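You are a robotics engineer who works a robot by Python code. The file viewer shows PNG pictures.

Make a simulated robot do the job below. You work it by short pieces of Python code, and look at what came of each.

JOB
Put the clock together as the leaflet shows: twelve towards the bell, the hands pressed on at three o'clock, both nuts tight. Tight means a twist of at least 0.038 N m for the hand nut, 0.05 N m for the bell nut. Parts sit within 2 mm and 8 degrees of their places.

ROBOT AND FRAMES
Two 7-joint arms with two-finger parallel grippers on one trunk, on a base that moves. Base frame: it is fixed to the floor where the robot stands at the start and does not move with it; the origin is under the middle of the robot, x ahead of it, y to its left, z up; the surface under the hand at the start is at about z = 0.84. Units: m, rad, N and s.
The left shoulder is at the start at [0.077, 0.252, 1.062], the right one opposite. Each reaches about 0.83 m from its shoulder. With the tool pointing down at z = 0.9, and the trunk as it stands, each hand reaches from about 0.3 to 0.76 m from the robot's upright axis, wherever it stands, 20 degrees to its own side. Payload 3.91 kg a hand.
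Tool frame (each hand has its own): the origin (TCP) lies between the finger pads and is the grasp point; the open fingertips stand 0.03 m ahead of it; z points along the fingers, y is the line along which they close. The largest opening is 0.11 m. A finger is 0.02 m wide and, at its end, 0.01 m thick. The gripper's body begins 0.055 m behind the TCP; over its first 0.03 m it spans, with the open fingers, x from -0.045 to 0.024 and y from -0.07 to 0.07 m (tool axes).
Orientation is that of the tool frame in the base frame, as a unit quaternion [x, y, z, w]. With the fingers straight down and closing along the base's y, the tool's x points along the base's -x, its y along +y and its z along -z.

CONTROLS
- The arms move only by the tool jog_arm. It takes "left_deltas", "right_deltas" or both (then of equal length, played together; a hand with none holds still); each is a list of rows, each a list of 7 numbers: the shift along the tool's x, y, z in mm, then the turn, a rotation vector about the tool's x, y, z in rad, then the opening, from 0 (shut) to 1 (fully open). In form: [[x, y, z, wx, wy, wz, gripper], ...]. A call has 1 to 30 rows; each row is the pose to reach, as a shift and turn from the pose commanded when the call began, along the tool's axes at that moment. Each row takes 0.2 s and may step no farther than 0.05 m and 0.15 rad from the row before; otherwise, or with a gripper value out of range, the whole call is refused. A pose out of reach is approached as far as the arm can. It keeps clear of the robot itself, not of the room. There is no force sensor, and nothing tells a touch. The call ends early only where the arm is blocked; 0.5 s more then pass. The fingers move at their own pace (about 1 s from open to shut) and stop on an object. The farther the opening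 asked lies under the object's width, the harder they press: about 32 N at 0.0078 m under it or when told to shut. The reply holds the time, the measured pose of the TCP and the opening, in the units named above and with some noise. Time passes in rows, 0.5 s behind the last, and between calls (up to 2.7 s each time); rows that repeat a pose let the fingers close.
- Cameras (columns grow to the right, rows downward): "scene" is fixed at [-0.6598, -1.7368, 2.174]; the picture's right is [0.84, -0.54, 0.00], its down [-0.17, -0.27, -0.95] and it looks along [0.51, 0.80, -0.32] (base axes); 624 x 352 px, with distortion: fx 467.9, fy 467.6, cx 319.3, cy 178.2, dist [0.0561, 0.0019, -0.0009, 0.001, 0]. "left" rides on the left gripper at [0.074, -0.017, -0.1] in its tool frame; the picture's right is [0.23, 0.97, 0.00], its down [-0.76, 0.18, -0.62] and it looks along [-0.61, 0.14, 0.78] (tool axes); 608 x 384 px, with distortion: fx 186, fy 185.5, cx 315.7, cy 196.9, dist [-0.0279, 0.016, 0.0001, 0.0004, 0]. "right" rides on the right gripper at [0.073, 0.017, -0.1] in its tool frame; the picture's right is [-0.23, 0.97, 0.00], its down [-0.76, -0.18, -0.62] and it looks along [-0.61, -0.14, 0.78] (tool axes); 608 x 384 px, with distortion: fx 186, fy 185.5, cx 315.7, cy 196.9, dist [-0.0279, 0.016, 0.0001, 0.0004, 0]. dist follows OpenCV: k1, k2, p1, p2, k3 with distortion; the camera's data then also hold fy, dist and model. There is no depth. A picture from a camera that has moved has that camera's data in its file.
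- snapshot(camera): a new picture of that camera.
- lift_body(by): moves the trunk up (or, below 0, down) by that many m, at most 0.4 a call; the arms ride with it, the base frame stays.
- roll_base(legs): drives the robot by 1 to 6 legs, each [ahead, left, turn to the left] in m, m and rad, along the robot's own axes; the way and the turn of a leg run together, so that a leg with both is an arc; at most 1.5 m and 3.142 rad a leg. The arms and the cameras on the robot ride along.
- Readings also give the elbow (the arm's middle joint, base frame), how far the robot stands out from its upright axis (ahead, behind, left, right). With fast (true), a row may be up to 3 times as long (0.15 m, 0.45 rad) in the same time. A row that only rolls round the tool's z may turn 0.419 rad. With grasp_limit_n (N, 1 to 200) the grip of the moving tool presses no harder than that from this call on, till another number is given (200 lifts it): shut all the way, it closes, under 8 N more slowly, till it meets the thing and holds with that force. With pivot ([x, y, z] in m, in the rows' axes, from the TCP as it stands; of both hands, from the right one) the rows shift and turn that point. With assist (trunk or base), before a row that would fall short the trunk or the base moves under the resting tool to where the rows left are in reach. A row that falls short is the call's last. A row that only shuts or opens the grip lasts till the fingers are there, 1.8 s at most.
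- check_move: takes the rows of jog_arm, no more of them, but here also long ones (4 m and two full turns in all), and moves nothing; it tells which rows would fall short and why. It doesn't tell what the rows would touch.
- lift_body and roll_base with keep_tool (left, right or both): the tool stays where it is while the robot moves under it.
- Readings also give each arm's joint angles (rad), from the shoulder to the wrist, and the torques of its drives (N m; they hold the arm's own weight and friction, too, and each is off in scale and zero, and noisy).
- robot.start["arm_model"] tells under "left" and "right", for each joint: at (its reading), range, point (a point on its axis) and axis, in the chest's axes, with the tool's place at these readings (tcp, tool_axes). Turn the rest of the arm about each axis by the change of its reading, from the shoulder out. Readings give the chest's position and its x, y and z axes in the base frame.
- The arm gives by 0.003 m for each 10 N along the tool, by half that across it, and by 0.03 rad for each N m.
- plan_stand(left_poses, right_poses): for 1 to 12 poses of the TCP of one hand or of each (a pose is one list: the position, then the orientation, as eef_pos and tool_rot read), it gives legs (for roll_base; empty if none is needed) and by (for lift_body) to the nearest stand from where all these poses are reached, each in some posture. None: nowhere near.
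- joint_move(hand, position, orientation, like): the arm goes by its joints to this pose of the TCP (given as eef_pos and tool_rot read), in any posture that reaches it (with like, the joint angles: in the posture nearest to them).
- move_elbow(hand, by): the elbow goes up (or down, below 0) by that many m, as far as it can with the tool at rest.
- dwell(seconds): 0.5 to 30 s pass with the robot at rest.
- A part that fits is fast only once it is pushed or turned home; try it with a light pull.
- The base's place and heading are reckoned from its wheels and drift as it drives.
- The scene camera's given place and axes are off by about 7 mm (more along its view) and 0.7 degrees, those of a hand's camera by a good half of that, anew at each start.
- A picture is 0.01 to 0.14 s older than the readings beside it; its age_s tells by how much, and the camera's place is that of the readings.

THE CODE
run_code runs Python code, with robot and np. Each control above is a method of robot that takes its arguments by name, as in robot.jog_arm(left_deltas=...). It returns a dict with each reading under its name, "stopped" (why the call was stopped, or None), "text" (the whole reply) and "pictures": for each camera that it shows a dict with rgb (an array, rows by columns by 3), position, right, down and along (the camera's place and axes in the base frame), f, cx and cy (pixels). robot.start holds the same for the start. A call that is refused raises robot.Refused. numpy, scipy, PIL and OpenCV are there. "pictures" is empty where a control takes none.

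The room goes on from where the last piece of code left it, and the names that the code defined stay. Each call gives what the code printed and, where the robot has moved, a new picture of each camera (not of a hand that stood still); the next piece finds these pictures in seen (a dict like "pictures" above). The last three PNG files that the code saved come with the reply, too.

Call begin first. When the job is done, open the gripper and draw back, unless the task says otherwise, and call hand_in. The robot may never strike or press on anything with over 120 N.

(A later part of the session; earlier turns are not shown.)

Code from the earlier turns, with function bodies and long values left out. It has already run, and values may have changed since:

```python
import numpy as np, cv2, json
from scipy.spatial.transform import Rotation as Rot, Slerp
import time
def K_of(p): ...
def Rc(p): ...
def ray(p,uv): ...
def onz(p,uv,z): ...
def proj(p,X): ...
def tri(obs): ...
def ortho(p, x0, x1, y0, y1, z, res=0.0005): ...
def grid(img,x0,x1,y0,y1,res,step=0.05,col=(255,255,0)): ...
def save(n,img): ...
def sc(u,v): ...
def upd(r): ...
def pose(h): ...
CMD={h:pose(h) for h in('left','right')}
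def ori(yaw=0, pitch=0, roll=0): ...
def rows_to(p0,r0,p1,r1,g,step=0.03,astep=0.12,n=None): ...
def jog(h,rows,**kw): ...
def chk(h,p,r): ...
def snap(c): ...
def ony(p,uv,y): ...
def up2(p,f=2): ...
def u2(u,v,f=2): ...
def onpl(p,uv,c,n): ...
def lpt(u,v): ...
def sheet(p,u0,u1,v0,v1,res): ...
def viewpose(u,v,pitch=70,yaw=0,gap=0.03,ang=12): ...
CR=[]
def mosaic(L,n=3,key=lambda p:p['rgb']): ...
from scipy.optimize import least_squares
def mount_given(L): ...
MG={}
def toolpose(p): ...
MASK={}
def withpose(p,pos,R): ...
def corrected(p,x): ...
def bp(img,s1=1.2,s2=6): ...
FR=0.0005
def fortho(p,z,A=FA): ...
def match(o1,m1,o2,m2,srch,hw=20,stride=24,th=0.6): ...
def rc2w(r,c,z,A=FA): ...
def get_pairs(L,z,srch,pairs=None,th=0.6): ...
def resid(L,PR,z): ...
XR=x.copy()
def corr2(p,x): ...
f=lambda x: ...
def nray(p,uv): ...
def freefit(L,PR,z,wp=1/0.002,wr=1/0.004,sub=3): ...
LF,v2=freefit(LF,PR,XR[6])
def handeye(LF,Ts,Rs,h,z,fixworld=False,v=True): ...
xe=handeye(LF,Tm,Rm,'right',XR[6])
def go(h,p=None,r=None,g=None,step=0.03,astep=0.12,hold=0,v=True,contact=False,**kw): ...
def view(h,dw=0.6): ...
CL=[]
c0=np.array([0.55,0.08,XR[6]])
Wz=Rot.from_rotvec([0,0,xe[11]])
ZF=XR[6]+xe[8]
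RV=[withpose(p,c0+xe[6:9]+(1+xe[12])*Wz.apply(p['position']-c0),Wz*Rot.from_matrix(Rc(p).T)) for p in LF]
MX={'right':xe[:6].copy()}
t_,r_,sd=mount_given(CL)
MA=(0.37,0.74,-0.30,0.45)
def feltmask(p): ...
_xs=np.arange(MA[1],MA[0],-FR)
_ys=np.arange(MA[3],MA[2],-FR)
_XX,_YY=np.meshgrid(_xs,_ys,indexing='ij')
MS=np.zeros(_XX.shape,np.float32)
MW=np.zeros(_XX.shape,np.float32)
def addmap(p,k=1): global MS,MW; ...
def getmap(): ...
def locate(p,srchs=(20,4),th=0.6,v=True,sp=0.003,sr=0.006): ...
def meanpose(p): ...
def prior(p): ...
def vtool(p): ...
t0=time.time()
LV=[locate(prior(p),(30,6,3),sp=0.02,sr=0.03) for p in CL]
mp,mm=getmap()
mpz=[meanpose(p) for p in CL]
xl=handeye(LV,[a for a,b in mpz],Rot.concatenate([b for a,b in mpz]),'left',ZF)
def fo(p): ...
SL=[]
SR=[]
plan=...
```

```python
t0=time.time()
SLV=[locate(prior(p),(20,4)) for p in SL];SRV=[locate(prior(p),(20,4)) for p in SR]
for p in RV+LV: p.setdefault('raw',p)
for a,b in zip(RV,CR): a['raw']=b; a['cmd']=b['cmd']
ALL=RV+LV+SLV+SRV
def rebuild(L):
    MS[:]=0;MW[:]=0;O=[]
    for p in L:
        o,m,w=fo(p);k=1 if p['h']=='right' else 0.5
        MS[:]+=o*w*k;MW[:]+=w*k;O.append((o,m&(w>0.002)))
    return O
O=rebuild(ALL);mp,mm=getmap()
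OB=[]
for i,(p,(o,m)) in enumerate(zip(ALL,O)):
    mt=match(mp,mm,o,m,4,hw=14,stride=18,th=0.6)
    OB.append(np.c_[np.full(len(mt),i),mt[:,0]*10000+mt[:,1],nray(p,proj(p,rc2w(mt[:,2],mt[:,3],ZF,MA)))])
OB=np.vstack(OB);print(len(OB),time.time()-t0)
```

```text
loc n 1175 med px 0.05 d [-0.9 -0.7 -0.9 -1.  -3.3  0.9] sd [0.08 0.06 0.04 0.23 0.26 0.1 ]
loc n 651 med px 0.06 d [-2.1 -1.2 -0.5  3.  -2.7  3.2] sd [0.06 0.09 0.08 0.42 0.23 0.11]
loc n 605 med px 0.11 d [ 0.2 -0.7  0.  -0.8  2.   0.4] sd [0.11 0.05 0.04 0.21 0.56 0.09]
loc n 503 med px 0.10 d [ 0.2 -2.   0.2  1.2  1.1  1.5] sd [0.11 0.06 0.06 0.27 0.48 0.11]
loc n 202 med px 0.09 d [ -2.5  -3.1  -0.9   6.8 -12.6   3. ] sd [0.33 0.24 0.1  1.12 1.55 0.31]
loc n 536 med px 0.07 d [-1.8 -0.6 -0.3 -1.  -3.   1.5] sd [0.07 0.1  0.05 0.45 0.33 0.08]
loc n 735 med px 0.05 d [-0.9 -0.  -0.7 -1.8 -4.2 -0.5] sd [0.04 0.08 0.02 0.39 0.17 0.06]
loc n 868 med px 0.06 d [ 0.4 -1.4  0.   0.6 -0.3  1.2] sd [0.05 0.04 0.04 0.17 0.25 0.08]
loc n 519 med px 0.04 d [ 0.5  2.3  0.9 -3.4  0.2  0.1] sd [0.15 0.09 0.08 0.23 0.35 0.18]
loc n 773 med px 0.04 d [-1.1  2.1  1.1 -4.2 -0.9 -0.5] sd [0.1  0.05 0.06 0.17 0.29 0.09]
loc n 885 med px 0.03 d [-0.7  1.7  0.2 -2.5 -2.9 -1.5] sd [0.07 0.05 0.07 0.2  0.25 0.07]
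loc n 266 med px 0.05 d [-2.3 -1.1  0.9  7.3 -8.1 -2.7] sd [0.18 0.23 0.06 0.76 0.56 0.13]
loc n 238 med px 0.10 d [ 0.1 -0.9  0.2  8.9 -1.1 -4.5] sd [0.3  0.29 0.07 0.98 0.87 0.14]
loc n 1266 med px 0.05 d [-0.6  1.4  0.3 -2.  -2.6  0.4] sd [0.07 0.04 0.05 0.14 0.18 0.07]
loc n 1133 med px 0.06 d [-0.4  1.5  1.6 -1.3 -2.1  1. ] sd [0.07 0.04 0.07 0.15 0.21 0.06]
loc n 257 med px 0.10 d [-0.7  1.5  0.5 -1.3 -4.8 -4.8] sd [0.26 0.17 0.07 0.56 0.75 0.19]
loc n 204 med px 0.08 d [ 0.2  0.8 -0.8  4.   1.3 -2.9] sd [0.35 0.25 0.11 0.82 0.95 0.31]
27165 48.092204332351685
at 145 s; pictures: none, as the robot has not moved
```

```python
t0=time.time()
I=OB[:,0].astype(int);_,K=np.unique(OB[:,1],return_inverse=True);A=OB[:,2:]
N=len(ALL);P0=np.array([p['position'] for p in ALL]);R0s=Rot.from_matrix([Rc(p).T for p in ALL])
d0=np.einsum('nij,nj->ni',R0s.as_matrix()[I],A);dist0=np.abs((ZF-P0[I,2])/d0[:,2]);Wt=1/(dist0/186*0.08)**2
def hits(v):
    Pp=P0+v[:,:3];Rm=(Rot.from_rotvec(v[:,3:])*R0s).as_matrix()
    d=np.einsum('nij,nj->ni',Rm[I],A);return (Pp[I]+d*((ZF-Pp[I,2])/d[:,2])[:,None])[:,:2]
import scipy.sparse as sp, scipy.sparse.linalg as spl
v=np.zeros((N,6));NL=K.max()+1;H=hits(v);Lm=np.c_[np.bincount(K,H[:,0]*Wt),np.bincount(K,H[:,1]*Wt)]/np.bincount(K,Wt)[:,None]
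for it in range(5):
    H=hits(v);e=H-Lm[K];w=np.sqrt(Wt/(1+(e**2).sum(1)*Wt/4))
    Jb=[]
    for k in range(6):
        dv=np.zeros((N,6));dv[:,k]=1e-6;Jb.append((hits(v+dv)-H)/1e-6)
    n=len(I);rows=[];cols=[];vals=[]
    for a in range(2):
        for k in range(6): rows.append(np.arange(n)*2+a);cols.append(I*6+k);vals.append(Jb[k][:,a]*w)
        rows.append(np.arange(n)*2+a);cols.append(N*6+K*2+a);vals.append(-w)
    J=sp.csr_matrix((np.concatenate(vals),(np.concatenate(rows),np.concatenate(cols))),shape=(2*n,N*6+2*NL))
    pr=np.r_[np.tile([1/0.0005]*3+[1/0.002]*3,N),np.full(2*NL,1e-3)]**2
    dx=spl.spsolve((J.T@J+sp.diags(pr)).tocsc(),-(J.T@(e*w[:,None]).ravel())-pr*np.r_[v.ravel(),np.zeros(2*NL)])
    v+=dx[:N*6].reshape(N,6);Lm+=dx[N*6:].reshape(-1,2)
    print(it,np.median(abs(e))*1000,abs(v).max(0)*1000)
ALL=[withpose(p,P0[i]+v[i,:3],Rot.from_rotvec(v[i,3:])*R0s[i]) for i,p in enumerate(ALL)]
XH={}
for h in('right','left'):
    L=[p for p in ALL if p['h']==h];mpz=[meanpose(p) for p in L]
    XH[h]=handeye(L,[a for a,b in mpz],Rot.concatenate([b for a,b in mpz]),h,ZF)
print(time.time()-t0)
```

```text
0 0.046825139175421526 [1.0802 1.6561 1.2772 4.3213 4.912  3.2685]
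1 0.04090565898465237 [1.2286 1.9375 1.484  5.1992 5.9176 3.9926]
2 0.040560095848463096 [1.2585 2.0105 1.5267 5.4591 6.2062 4.233 ]
3 0.040454782111287724 [1.2651 2.0338 1.5382 5.5453 6.2963 4.3161]
4 0.0404146117080539 [1.2664 2.0422 1.5424 5.5768 6.3284 4.347 ]
mount [  5.0799  -2.806  -11.397    4.4364  -2.5685  -1.8837] world [ 0.6156 -0.0512 -0.8473  0.1783  1.1739 -0.6615  7.1472]
 sd [0.1669 0.1602 0.6787 0.3229 0.6741 0.7706 0.1623 0.1789 0.7371 0.3096 0.3237 0.9356 1.1027]
 rms [0.2902 0.2838 0.3928] [1.405  0.9489 0.4535]
[[ 0.1406  0.3548  0.9478 -1.0821 -0.0896 -0.7929]
 [-0.2322  0.3398 -0.6564 -0.5078  0.6972 -0.7162]
 [-0.0175 -0.2509  0.1422  0.0794 -0.5186 -0.2459]
 [-0.2765 -0.0275  0.3024 -1.7909 -0.084  -0.1272]
 [-0.202  -0.4957 -0.2292 -1.0501  0.3529  0.2829]
 [ 0.1336  0.2968 -0.3219 -0.4761  0.4868  0.6916]
 [ 0.4443  0.0709  0.0513  0.8287  1.3004  0.3367]
 [-0.0366  0.1265 -0.2041 -0.5568 -0.6708 -0.2144]
 [-0.2763 -0.406   0.3685 -0.5703 -1.1982  0.5347]
 [-0.1206  0.162  -0.5121  0.2913  1.4292 -0.3055]
 [ 0.0084 -0.5468 -0.3774  2.9054 -1.8024  0.2059]
 [ 0.0919  0.0127 -0.2209 -1.0986 -1.0073  0.355 ]
 [ 0.4636 -0.2934 -0.5318  0.0272 -0.3917 -0.1013]
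 [-0.3185  0.1386  0.2842  0.6684  1.029   0.2027]
 [ 0.3993  0.4828  0.0848 -1.2271  0.0291  0.0033]
 [-0.4793  0.2374  0.291  -0.9211  0.0618 -0.0635]
 [-0.2738  0.1379  0.4817 -0.5928 -1.2376 -0.9405]
 [-0.4382 -0.2538  0.0401  2.0408 -1.7338 -0.2367]
 [ 0.2198 -0.1519 -0.3794  2.9786  1.1687 -0.7169]
 [-0.1058  0.1437 -0.2047 -1.6608  0.0953  0.0235]
 [ 0.1028  0.2916  0.2948 -0.62    0.3969  0.5867]
 [ 0.5974 -0.3025  0.5585  0.4766 -0.0321 -0.2697]
 [ 0.1756 -0.0672 -0.2094  2.9786  1.5517  0.5955]]
mount [ 0.463   2.9643  1.8507 -1.7669 11.8397 -0.9721] world [ 0.6248 -0.3243 -1.2741  0.1098  1.2342 -0.0401  7.4605]
 sd [0.1427 0.1408 0.7229 0.3195 0.7233 0.8748 0.1588 0.1693 0.769  0.3141 0.3199 1.0593 1.2698]
 rms [0.4069 0.3777 0.3211] [1.1058 1.8442 0.8477]
[[-0.4578  0.2273 -0.5785 -0.0037 -1.0415  0.2719]
 [ 0.5285  0.3908  0.1239  0.2647 -0.3373  0.1605]
 [-0.2281  0.3006  0.0838 -0.2742 -0.2632 -0.7487]
 [ 0.7389 -0.0592 -0.419   1.2871 -0.3488 -0.7787]
 [-0.3742 -0.6482  0.4902 -0.2432  0.6071 -0.3662]
 [-0.3496  0.0907  0.0695 -2.7473  0.0074 -0.6871]
 [-0.022  -0.0101 -0.4297 -0.1829  0.3173 -0.585 ]
 [-0.4024  0.2004  0.1345 -0.1699  0.8177 -0.5526]
 [ 0.2998 -0.199  -0.0659  0.7542 -0.5163 -0.854 ]
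 [ 0.6305  0.1764 -0.1773  0.4293  0.9297 -0.5779]
 [-0.0556 -0.366   0.0586 -1.9659  0.7085  0.3781]
 [ 0.0017 -0.2043  0.4387 -0.2369  0.0031 -0.9001]
 [-0.1948  0.0864  0.4191  0.0832 -1.4243 -0.2963]
 [ 0.1518 -0.2043 -0.2059 -1.7808 -0.5592  0.4498]
 [-0.0855 -0.2269  0.2422  0.2526  1.1757 -0.3059]
 [ 0.4857  0.5488  0.3729 -0.411   1.1273 -1.204 ]
 [ 0.0459  0.3385 -0.0927 -0.5002 -0.3076  0.3741]
 [-0.7406  0.9507 -0.5028  1.6226 -0.5732  2.0842]
 [ 0.4102  0.2189  0.0553  0.2807  2.4537 -0.5427]
 [ 0.6813 -0.1231  0.1972  0.6046  2.6454  0.1075]
 [-0.2238 -0.3124 -0.2203  1.7545 -7.2986  1.329 ]
 [-0.6292 -0.0483 -0.1945 -0.2366 -0.4904  0.992 ]
 [-0.1936 -0.2548 -0.3666  0.2669  0.0222 -0.3926]
 [-0.0172 -0.8727  0.5673  2.3047  2.3485  1.792 ]]
3.731072425842285
at 145 s; pictures: none, as the robot has not moved
```

```python
c0=np.array([0.55,0.08,ZF]);tr=np.array([0.00062,-0.00018,-0.00105]);sc_=1.0073;Wz=Rot.from_rotvec([0,0,-0.00035])
ALL=[withpose(p,c0+tr+sc_*Wz.apply(p['position']-c0),Wz*Rot.from_matrix(Rc(p).T)) for p in ALL];ZF=ZF+tr[2];print(ZF)
for h in XH: MX[h]=XH[h][:6].copy()
O=rebuild(ALL);del O
RV,LV,SLV,SRV=ALL[:14],ALL[14:30],ALL[30:38],ALL[38:]
import pickle;pickle.dump((ALL,MX,MG,ZF,MS,MW),open('cal.pkl','wb'))
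def vis(p,X,margin=3):
    uv=proj(p,X)[0];c=(np.array(X)-p['position'])@Rc(p).T
    return c[2]>0 and (c[0]**2+c[1]**2)<4.2*c[2]**2 and margin<uv[0]<607-margin and margin<uv[1]<383-margin and MASK[p['h']][int(uv[1]),int(uv[0])]>0
# plate height by photo-consistency on the corner holes
def sweep(L,x,y,zs,hw=0.008,res=0.0002):
    out=[]
    for z in zs:
        I=[]
        for p in L:
            g=ortho(p,x-hw,x+hw,y-hw,y+hw,z,res).astype(np.float32).mean(2);g=cv2.GaussianBlur(g,(0,0),2)
            g=np.hypot(*np.gradient(g));g-=g.mean();I.append(g/np.linalg.norm(g))
        out.append(np.linalg.norm(np.mean(I,0)))
    return np.array(out)
zs=np.arange(0.905,0.935,0.0005)
for x,y in[(0.60,-0.03),(0.486,-0.025),(0.478,-0.182),(0.596,-0.188)]:
    L=[p for p in SRV+RV if vis(p,[x,y,0.92],10)];s_=sweep(L,x,y,zs,0.012);print(len(L),zs[s_.argmax()],s_.max())
```

```text
0.846848669307083
11 0.9184999999999985 0.6812317
11 0.9184999999999985 0.6726917
12 0.9184999999999985 0.7071831
13 0.9179999999999986 0.6927778
at 145 s; pictures: none, as the robot has not moved
```

```python
def omask(p,a,z,res):
    q=dict(p);q['rgb']=MASK[p['h']];return ortho(q,*a,z,res)>250
def combine(L,a,z,res,fn=np.nanmedian):
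    st=[]
    for p in L:
        o=ortho(p,*a,z,res).astype(np.float32);o[~omask(p,a,z,res)]=np.nan;st.append(o)
    import warnings
    with warnings.catch_warnings():
        warnings.simplefilter('ignore');return np.nan_to_num(fn(np.array(st),0))
def gam(im,g=0.7,k=1): return (255*np.clip(np.asarray(im,float)*k/255,0,1)**g).astype(np.uint8)
a=(0.47,0.615,-0.2,-0.015);res=0.00015
im=combine(SRV+[RV[0],RV[8],RV[7],RV[2]],a,0.9185,res)
save('a.png',grid(gam(im,0.8,1.5),*a,res,0.01))
```

```text
at 145 s; pictures: a.png
```

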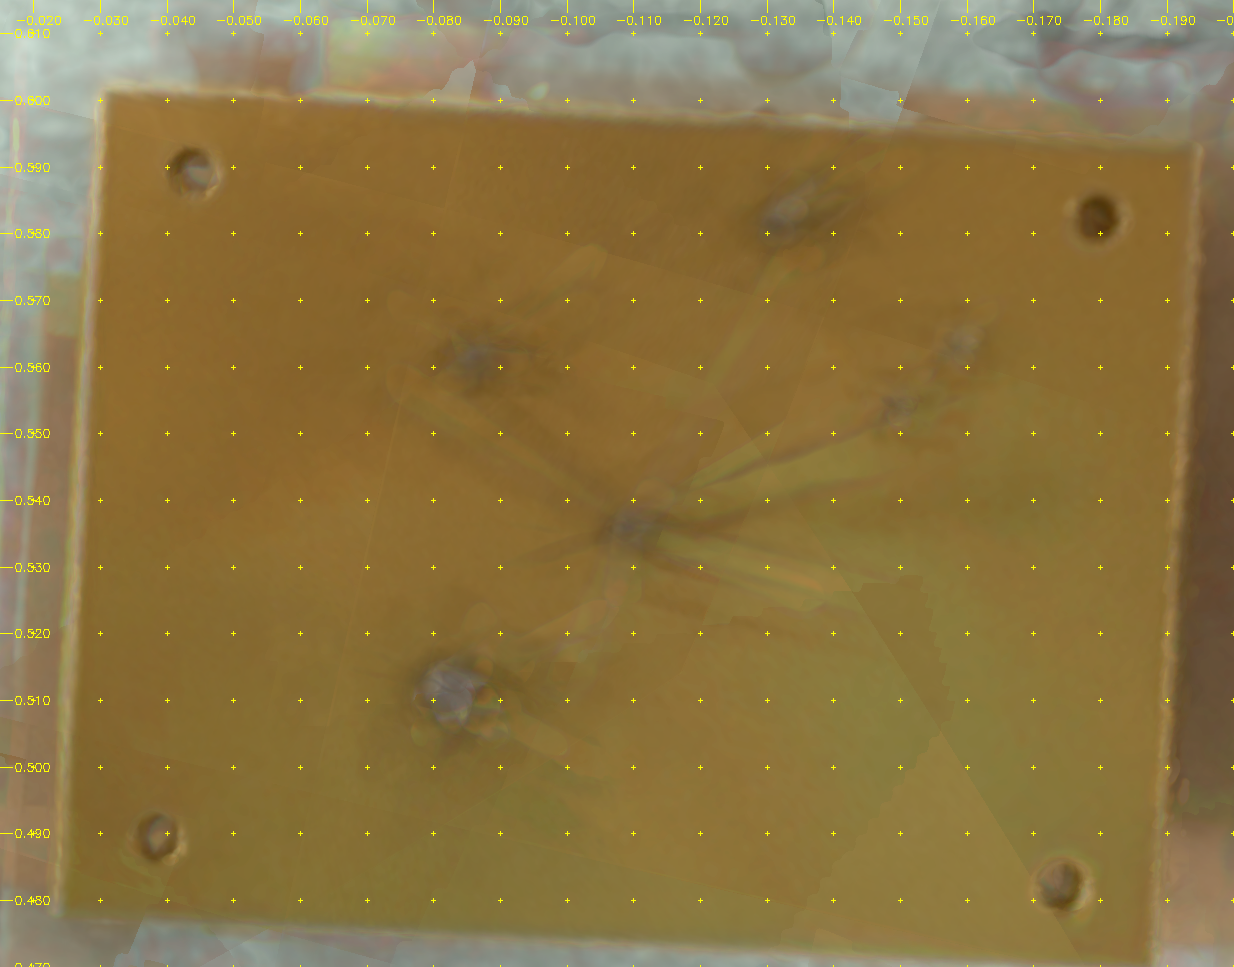

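```python
def bill(p,x,y,z0,z1,hw,res):
    d=np.array([x,y])-p['position'][:2];d/=np.linalg.norm(d);u=np.array([d[1],-d[0],0])
    us=np.arange(-hw,hw,res);zs=np.arange(z1,z0,-res);UU,ZZ=np.meshgrid(us,zs)
    uv=proj(p,np.array([x,y,0])+UU.reshape(-1,1)*u+ZZ.reshape(-1,1)*np.array([0,0,1.])).astype(np.float32)
    return cv2.remap(p['rgb'],uv[:,0].reshape(UU.shape),uv[:,1].reshape(UU.shape),cv2.INTER_CUBIC),u
def elev(p,X): d=p['position']-X;return np.degrees(np.arctan2(d[2],np.hypot(d[0],d[1])))
def bills(L,x,y,z0,z1,hw=0.008,res=0.0001,n=8,emax=62,g=0.75,k=1.3,zstep=0.005):
    X=np.array([x,y,(z0+z1)/2]);C=[]
    for i,p in enumerate(L):
        if vis(p,X) and vis(p,[x,y,z0+0.7*(z1-z0)]) and elev(p,X)<emax:
            uv=proj(p,[X,X+[0,0,0.001]]);C.append((-np.linalg.norm(uv[1]-uv[0])*(1 if p['h']=='right' else 0.7),i))
    out=[]
    for _,i in sorted(C)[:n]:
        im,u=bill(L[i],x,y,z0,z1,hw,res);im=gam(im,g,k);c=int(round(hw/res))
        for z in np.arange(np.ceil(z0/zstep)*zstep,z1,zstep):
            r=int(round((z1-z)/res));cv2.line(im,(0,r),(8,r),(255,255,0),1);cv2.circle(im,(c,r),1,(255,0,0),-1)
            if not out: cv2.putText(im,'%.0f'%(z*1000),(9,r+4),0,0.35,(255,255,0),1)
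        cv2.putText(im,'%d e%.0f a%.0f'%(i,elev(L[i],X),np.degrees(np.arctan2(u[1],u[0]))),(2,12),0,0.4,(0,255,255),1);im[:,-1]=0
        out.append(im)
    return np.hstack(out)
save('a.png',bills(ALL,0.5357,-0.1093,0.91,0.985))
save('b.png',np.vstack([bills(ALL,0.5612,-0.086,0.912,0.948),bills(ALL,0.5113,-0.0828,0.912,0.952)]))
save('c.png',np.vstack([bills(ALL,0.5825,-0.133,0.912,0.948),bills(ALL,0.5637,-0.1592,0.912,0.935),bills(ALL,0.5536,-0.1495,0.912,0.935)]))
```

```text
at 145 s; pictures: a.png, b.png, c.png
```

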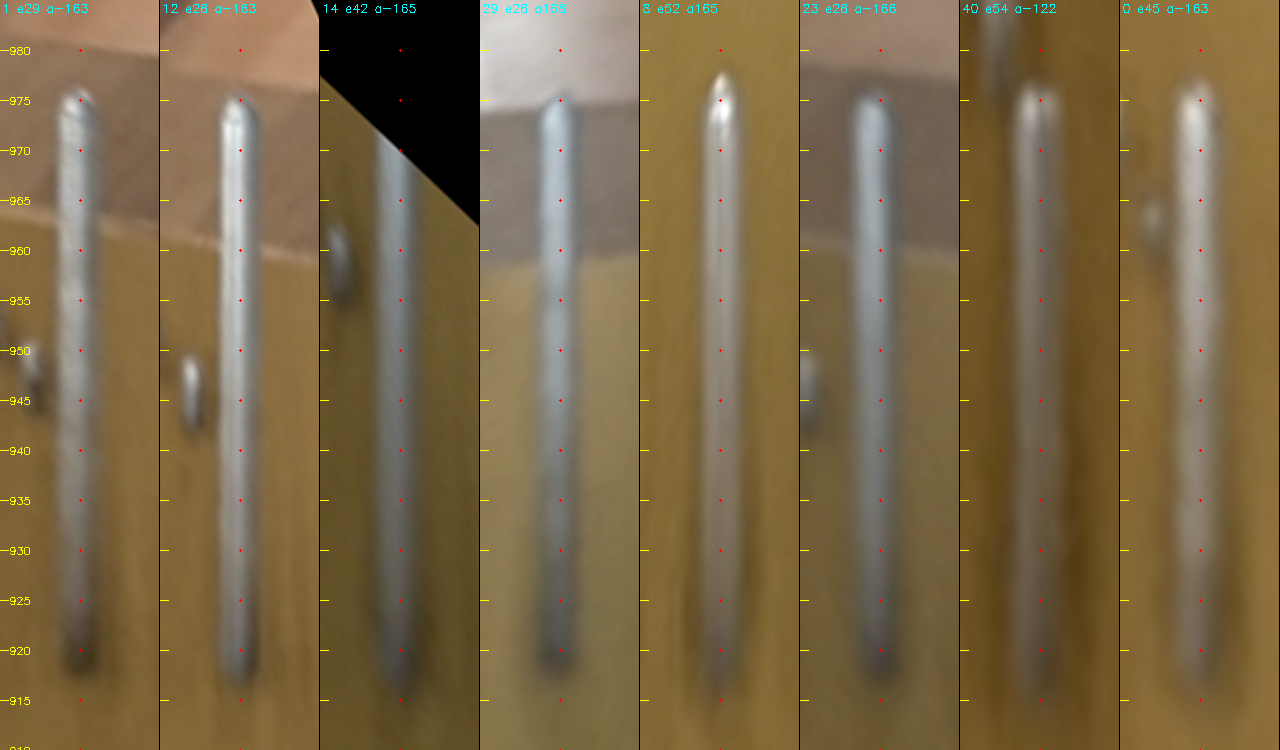

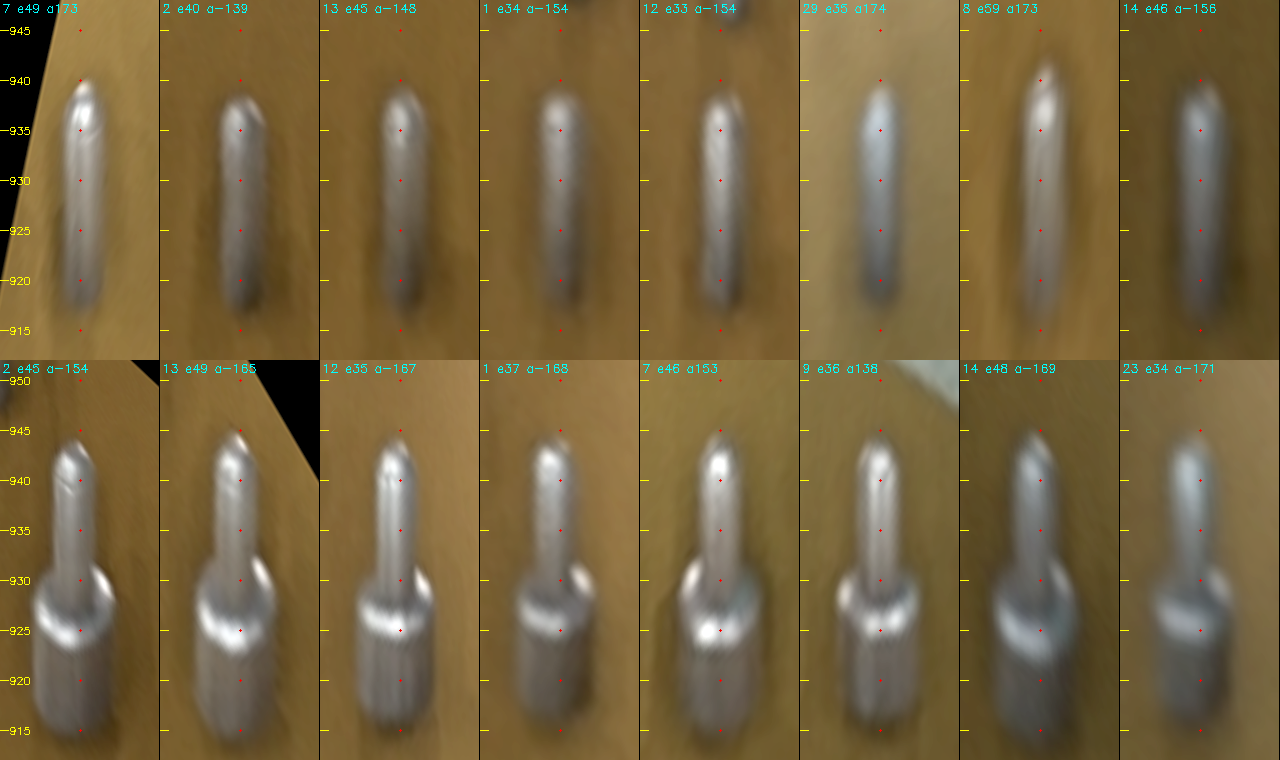

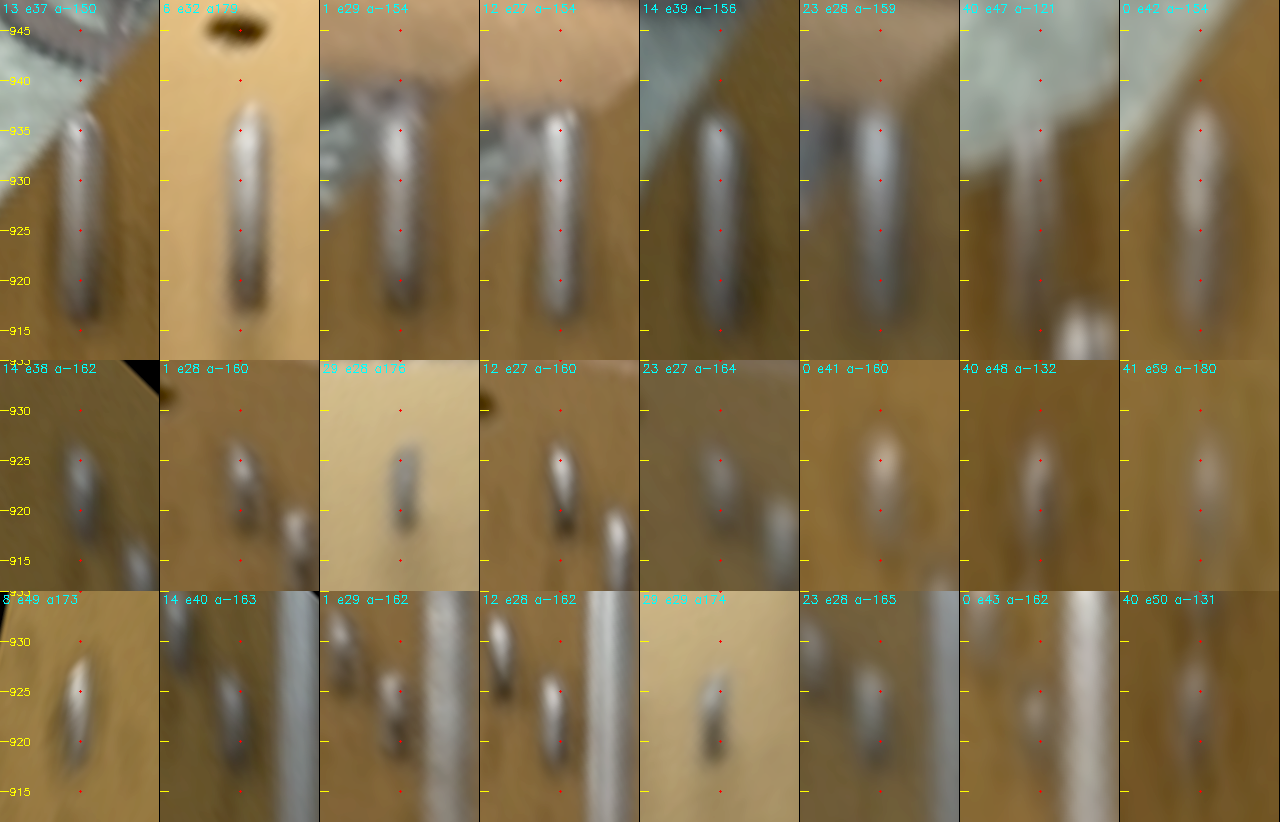

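```python
def pinfit(L,x,y,z0,z1,rad=0.002,v=False):
    for it in range(2):
        A=[];b=[];ids=[]
        for i,p in enumerate(L):
            X=np.array([x,y,(z0+z1)/2])
            if not(vis(p,[x,y,z0]) and vis(p,[x,y,z1])) or elev(p,X)>72: continue
            hw=rad+0.0035;im,u=bill(p,x,y,z0,z1,hw,0.0001);im=im.astype(float)+3
            c=(im[...,2]/im[...,0]);us=np.arange(-hw,hw,0.0001)
            bgl=c[:,:8].mean(1);bgr=c[:,-8:].mean(1);mid=c[:,len(us)//2-8:len(us)//2+8].mean(1)
            ok=(mid-bgl>0.2)&(mid-bgr>0.2)&(abs(bgl-bgr)<0.1)
            if ok.sum()<20: continue
            pr=c[ok].mean(0);n=len(us)//2;top=pr[n-8:n+8].mean()
            l=np.clip((pr[:n]-pr[:8].mean())/(top-pr[:8].mean()),0,1).sum();r=np.clip((pr[n:]-pr[-8:].mean())/(top-pr[-8:].mean()),0,1).sum()
            off=(r-l)/2*0.0001-0.00005
            A.append(u[:2]);b.append(off);ids.append((i,round((r+l)*0.1,1)))
        A=np.array(A);b=np.array(b);so=least_squares(lambda d:(A@d-b)/0.0002,np.zeros(2),loss='soft_l1',x_scale=0.001);x+=so.x[0];y+=so.x[1]
    print('pin %.5f %.5f n=%d rms %.2f mm, width %.1f'%(x,y,len(b),so.fun.std()*0.2,np.median([w for _,w in ids])),'sd',np.sqrt(np.diag(np.linalg.inv(A.T@A)))*so.fun.std()*0.2)
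    if v: print(list(zip(ids,np.round(so.fun*0.2,2))))
    return np.array([x,y])
PIN={}
PIN['c']=pinfit(ALL,0.5357,-0.1093,0.925,0.972,v=True)
PIN['m']=pinfit(ALL,0.5612,-0.086,0.922,0.935)
PIN['s']=pinfit(ALL,0.5118,-0.0828,0.934,0.940)
PIN['r']=pinfit(ALL,0.5825,-0.133,0.921,0.933)
d12=np.array([-0.0070,-0.1357]);d12/=np.linalg.norm(d12);d3=np.array([d12[1],-d12[0]])
for k,v_ in PIN.items(): print(k,(v_-PIN['c'])@d3,(v_-PIN['c'])@d12)
b=PIN['c']+d12*0.118;print(b)
save('a.png',bills(ALL,b[0],b[1],0.86,0.975,hw=0.012,res=0.00015,emax=70))
```

```text
pin 0.53584 -0.10895 n=12 rms 0.14 mm, width 4.2 sd [0.0475 0.0916]
[((0, np.float64(4.3)), np.float64(0.05)), ((1, np.float64(3.9)), np.float64(0.07)), ((8, np.float64(3.9)), np.float64(-0.21)), ((12, np.float64(3.8)), np.float64(-0.05)), ((23, np.float64(4.2)), np.float64(0.27)), ((29, np.float64(4.0)), np.float64(0.18)), ((38, np.float64(3.9)), np.float64(-0.06)), ((40, np.float64(4.4)), np.float64(0.07)), ((41, np.float64(4.6)), np.float64(-0.16)), ((43, np.float64(4.7)), np.float64(0.09)), ((45, np.float64(4.1)), np.float64(-0.02)), ((46, np.float64(4.2)), np.float64(0.27))]
pin 0.56113 -0.08636 n=14 rms 0.15 mm, width 4.0 sd [0.0503 0.0966]
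pin 0.51180 -0.08223 n=16 rms 0.13 mm, width 4.3 sd [0.0363 0.0668]
pin 0.58184 -0.13159 n=13 rms 0.14 mm, width 4.5 sd [0.0553 0.0911]
c 0.0 0.0
m -0.024097941513471135 -0.023863127245073067
s 0.025379716390507904 -0.02544721326924674
r -0.047108738576827 0.020236896378959094
[ 0.5298 -0.2268]
at 145 s; pictures: a.png
```

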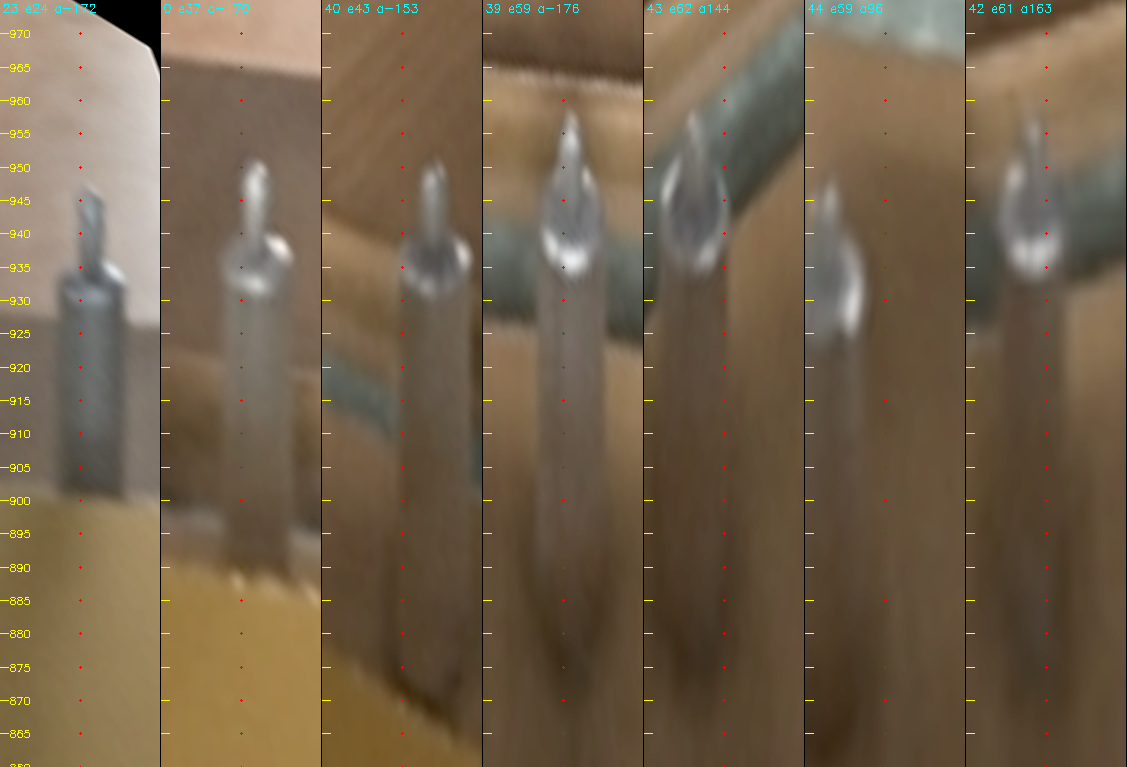

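```python
a=(0.57,0.73,0.20,0.45);res=0.0002
save('a.png',grid(gam(combine(SLV[1:6],a,0.850,res),0.8,1.3),*a,res,0.01))
a=(0.61,0.72,-0.30,-0.03);res=0.0002
save('b.png',grid(gam(combine([SRV[1],SRV[3],SRV[4],SRV[6],SRV[8],SRV[7]],a,0.850,res),0.8,1.3),*a,res,0.01))
a=(0.38,0.60,0.16,0.45);res=0.00025
save('c.png',grid(gam(combine([SLV[7],SLV[0],RV[13],LV[0],RV[0]],a,0.850,res),0.8,1.1),*a,res,0.01))
```

```text
at 145 s; pictures: a.png, b.png, c.png
```

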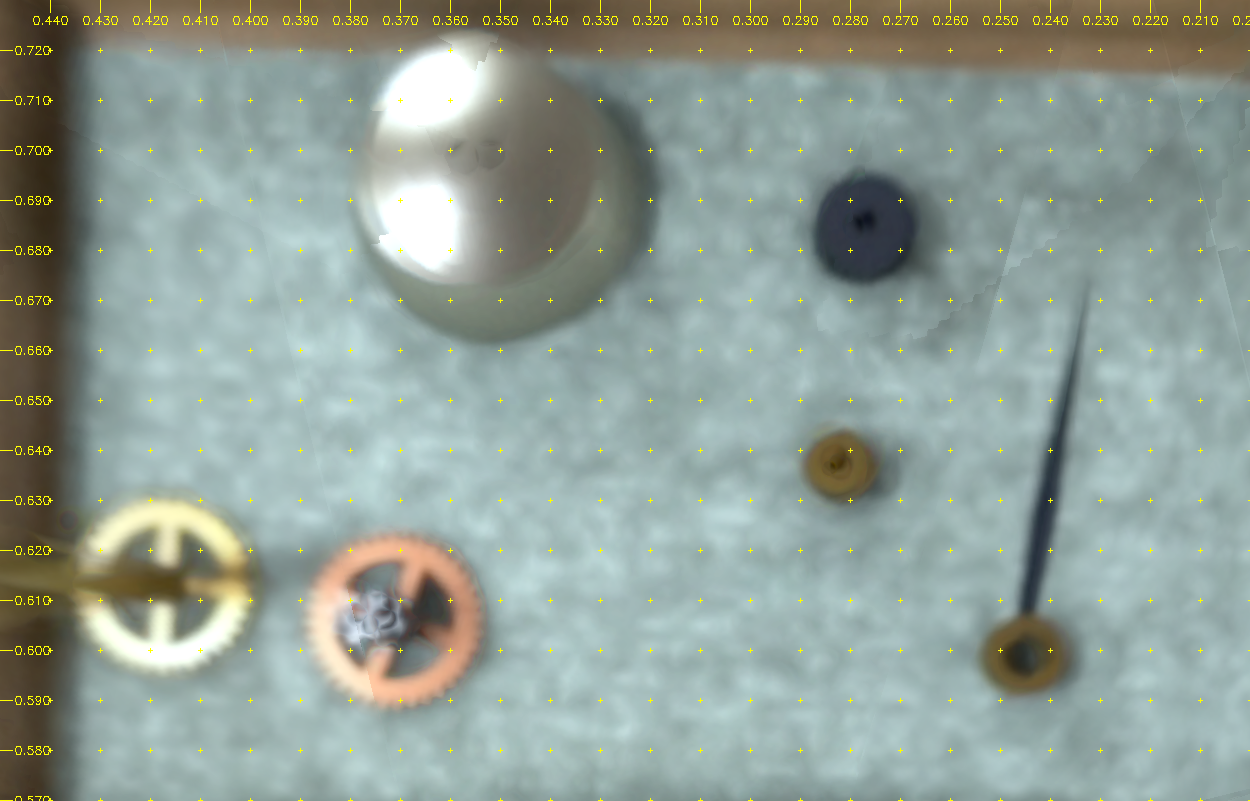

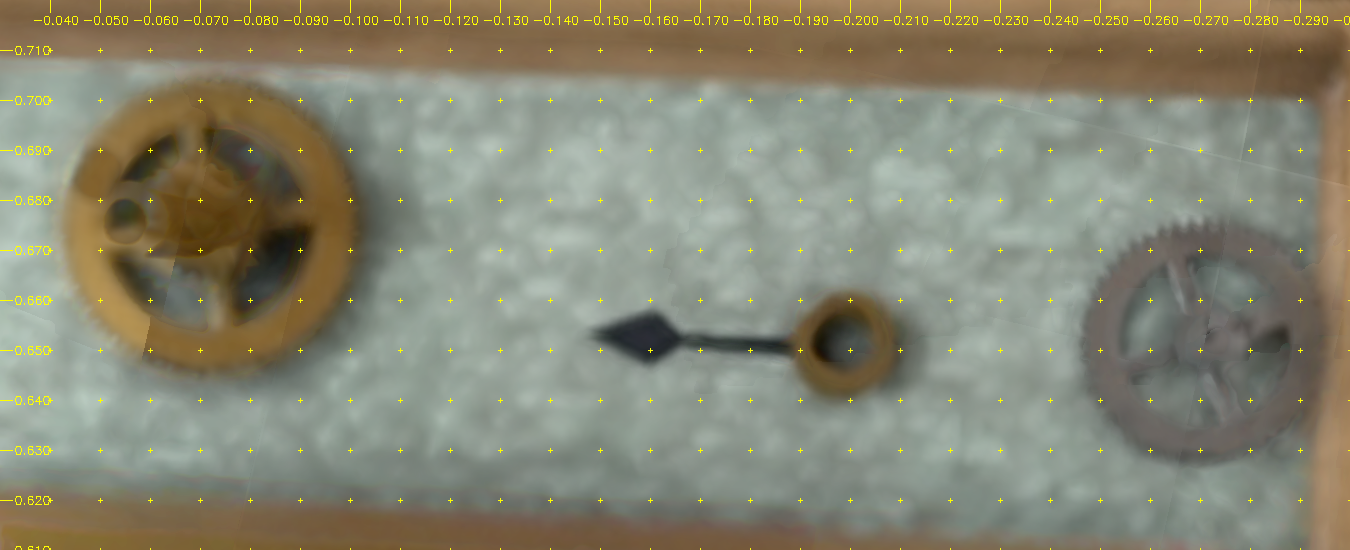

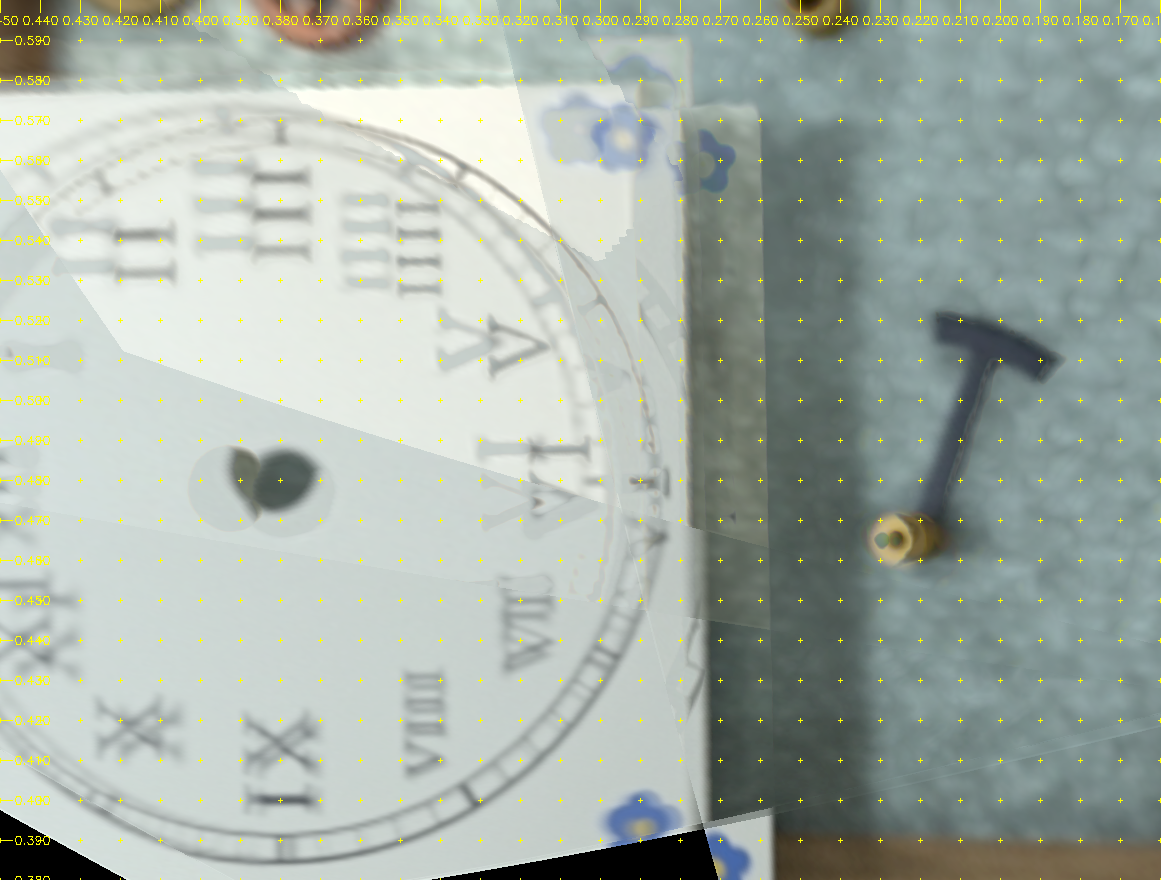

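```python
def stack(L):
    w=max(i.shape[1] for i in L);return np.vstack([np.pad(i,((0,2),(0,w-i.shape[1]),(0,0))) for i in L])
kw=dict(n=6,emax=66,g=0.8,k=1.1)
save('a.png',stack([bills(ALL,0.606,0.3712,0.835,0.875,hw=0.02,res=0.00016,**kw),bills(ALL,0.613,0.4165,0.835,0.91,hw=0.02,res=0.00016,**kw),bills(ALL,0.6365,0.282,0.838,0.865,hw=0.02,res=0.00016,**kw)]))
save('b.png',stack([bills(ALL,0.675,-0.072,0.825,0.895,hw=0.032,res=0.00025,**kw),bills(ALL,0.652,-0.270,0.83,0.875,hw=0.032,res=0.00025,**kw),bills(ALL,0.651,-0.198,0.835,0.87,hw=0.016,res=0.000125,**kw)]))
save('c.png',stack([bills(ALL,0.465,0.2205,0.838,0.872,hw=0.012,res=0.0001,**kw),bills(ALL,0.599,0.2445,0.838,0.865,hw=0.012,res=0.0001,**kw),bills(ALL,0.683,0.277,0.836,0.866,hw=0.012,res=0.0001,**kw),bills(ALL,0.689,0.349,0.83,0.885,hw=0.036,res=0.0003,**kw)]))
```

```text
at 145 s; pictures: a.png, b.png, c.png
```

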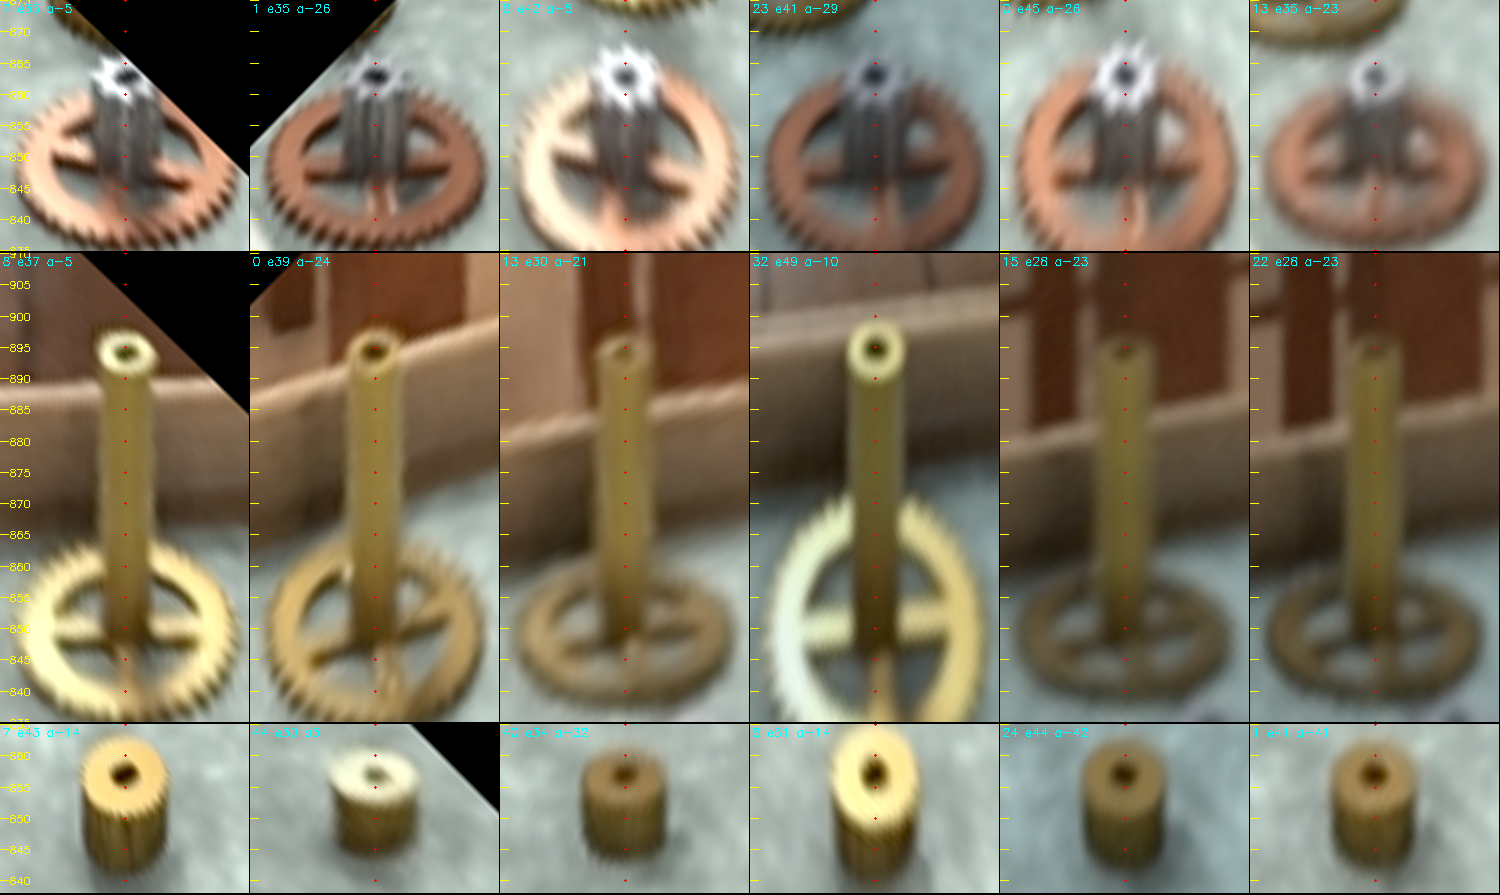

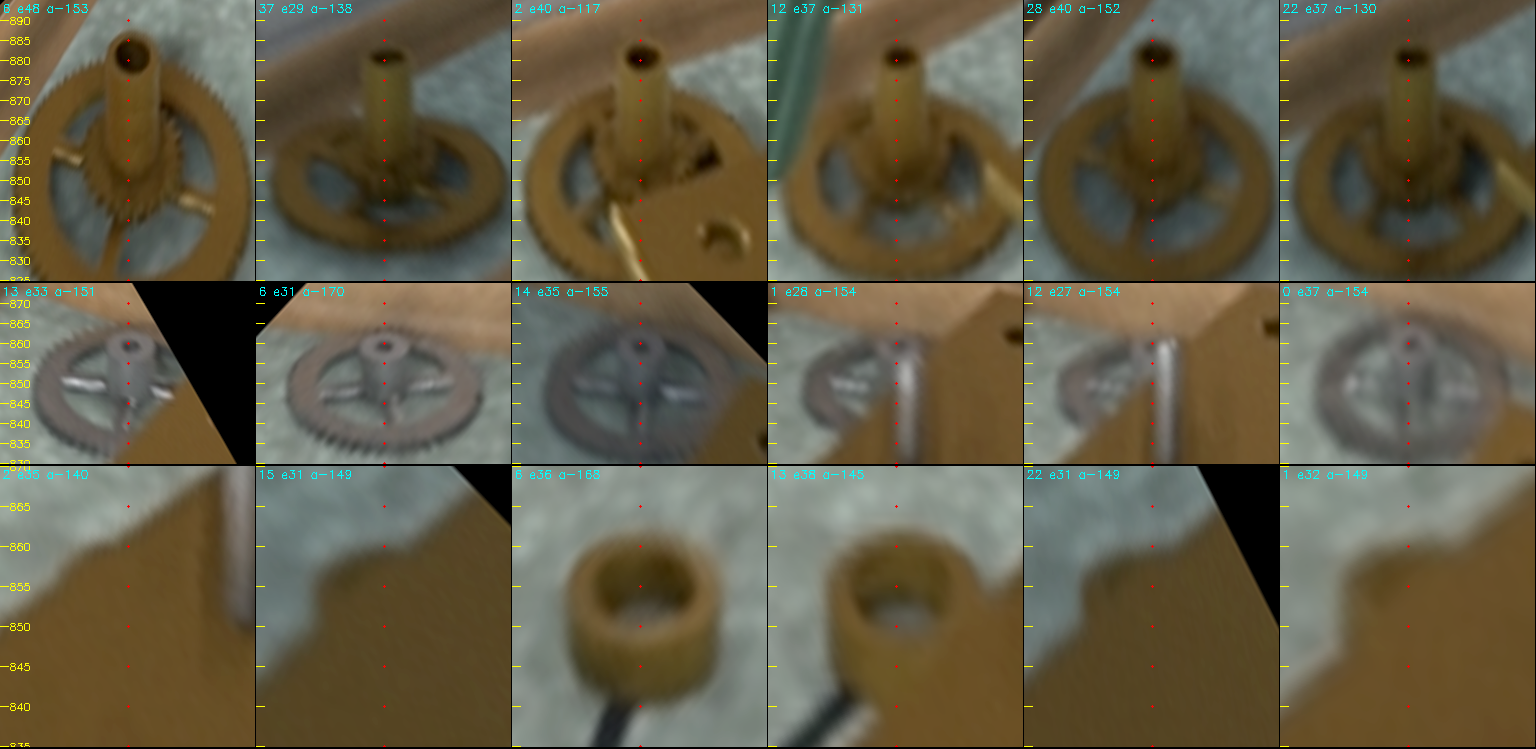

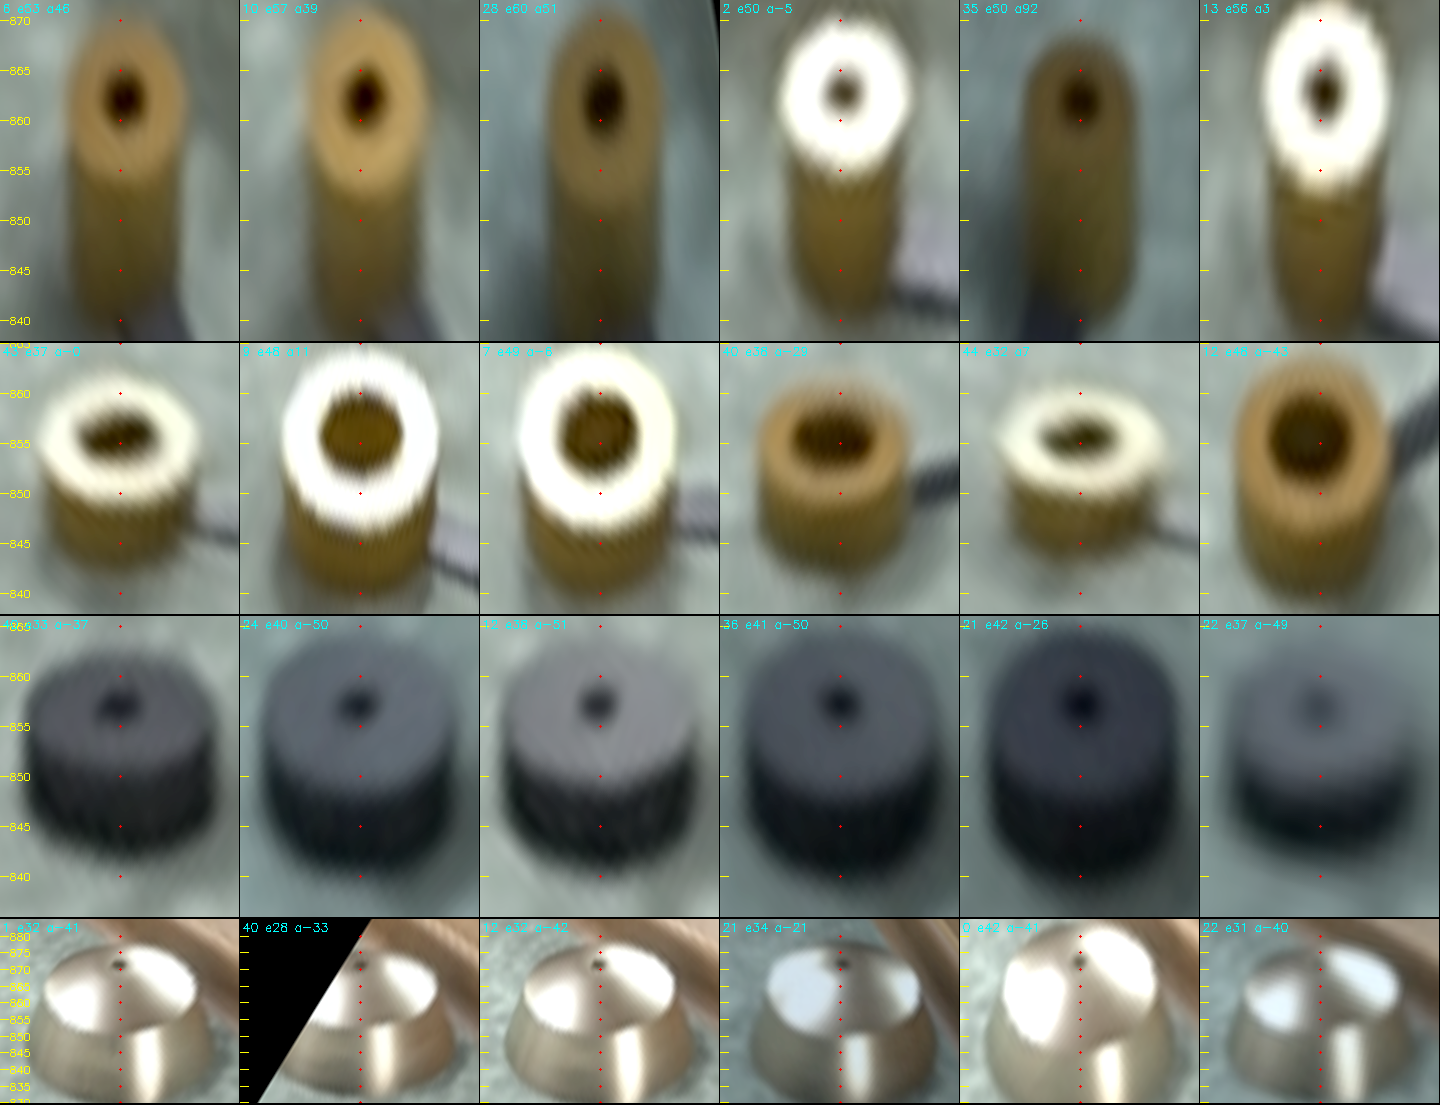

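```python
def look(h,dw=0.6,v=True):
    p=locate(prior(view(h,dw)),(14,3),v=False);T,R=vtool(p);p['T']=T;p['R']=R
    if v: print(h,'seen T',np.round(T*1000,2),'vs cmd',np.round((T-CMD[h][0])*1000,2),'mrad',np.round((R*CMD[h][1].inv()).as_rotvec()*1000,1),'n',p['n'],'sd',np.round(p.get('sd',np.zeros(6))[:3]*1000,2),'w',p['w'])
    return p
go('right',[0.55,-0.15,1.08],ori(-180));go('right',[0.55,-0.15,1.08],ori(-90));go('right',[0.55,-0.10,1.03],ori(0),g=0.2)
go('left',[0.53,0.15,0.95],ori(0),g=0.2)
pl=look('left');pr=look('right')
def tplane(p,T,R,ax,val,a,b,res):
    # slice of the tool frame: ax='x' shows y (across) and z (down); ax='y' shows x and z
    us=np.arange(a[0],a[1],res);zs=np.arange(b[0],b[1],res);UU,ZZ=np.meshgrid(us,zs)
    X=np.c_[np.full(UU.size,val),UU.ravel(),ZZ.ravel()] if ax=='x' else np.c_[UU.ravel(),np.full(UU.size,val),ZZ.ravel()]
    uv=proj(p,T+R.apply(X)).astype(np.float32);im=gam(cv2.remap(p['rgb'],uv[:,0].reshape(UU.shape),uv[:,1].reshape(UU.shape),cv2.INTER_CUBIC),0.7,1.2)
    for u in np.arange(np.ceil(a[0]/0.005)*0.005,a[1],0.005):
        for z in np.arange(np.ceil(b[0]/0.005)*0.005,b[1],0.005):
            cv2.circle(im,(int(round((u-a[0])/res)),int(round((z-b[0])/res))),1,(255,0,0) if abs(u)<1e-6 or abs(z-0.03)<1e-6 else (255,255,0),-1)
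    return im
save('a.png',np.hstack([tplane(pl,pl['T'],pl['R'],'x',0.01,(-0.035,0.035),(-0.04,0.045),0.00012),tplane(pr,pr['T'],pr['R'],'x',0.01,(-0.035,0.035),(-0.04,0.045),0.00012)]))
save('b.png',np.hstack([tplane(pr,pl['T'],pl['R'],'y',-0.021,(-0.035,0.035),(-0.04,0.045),0.00012),tplane(pl,pr['T'],pr['R'],'y',0.021,(-0.035,0.035),(-0.04,0.045),0.00012)]))
```

```text
right at [ 0.5516 -0.1514  1.0814] err mm [ 1.6 -1.4  1.4] mrad [ 6.  2. -4.] w 0.1102
right at [ 0.5505 -0.1509  1.0782] err mm [ 0.5 -0.9 -1.8] mrad [3. 3. 6.] w 0.1102
right at [ 0.5508 -0.1001  1.0302] err mm [ 0.8 -0.1  0.2] mrad [4. 2. 2.] w 0.0221
left at [0.5302 0.1473 0.9478] err mm [ 0.2 -2.7 -2.2] mrad [0. 0. 0.] w 0.0221
left seen T [530.59 148.35 948.27] vs cmd [ 0.59 -1.65 -1.73] mrad [-0.8  0.4 -3.1] n 698 sd [0.06 0.06 0.02] w 0.0221
right seen T [ 550.19  -99.2  1030.  ] vs cmd [0.19 0.8  0.  ] mrad [ 2.9  0.3 -0.1] n 969 sd [0.06 0.05 0.02] w 0.0221
at 157 s; pictures: scene, right, left, a.png, b.png
```

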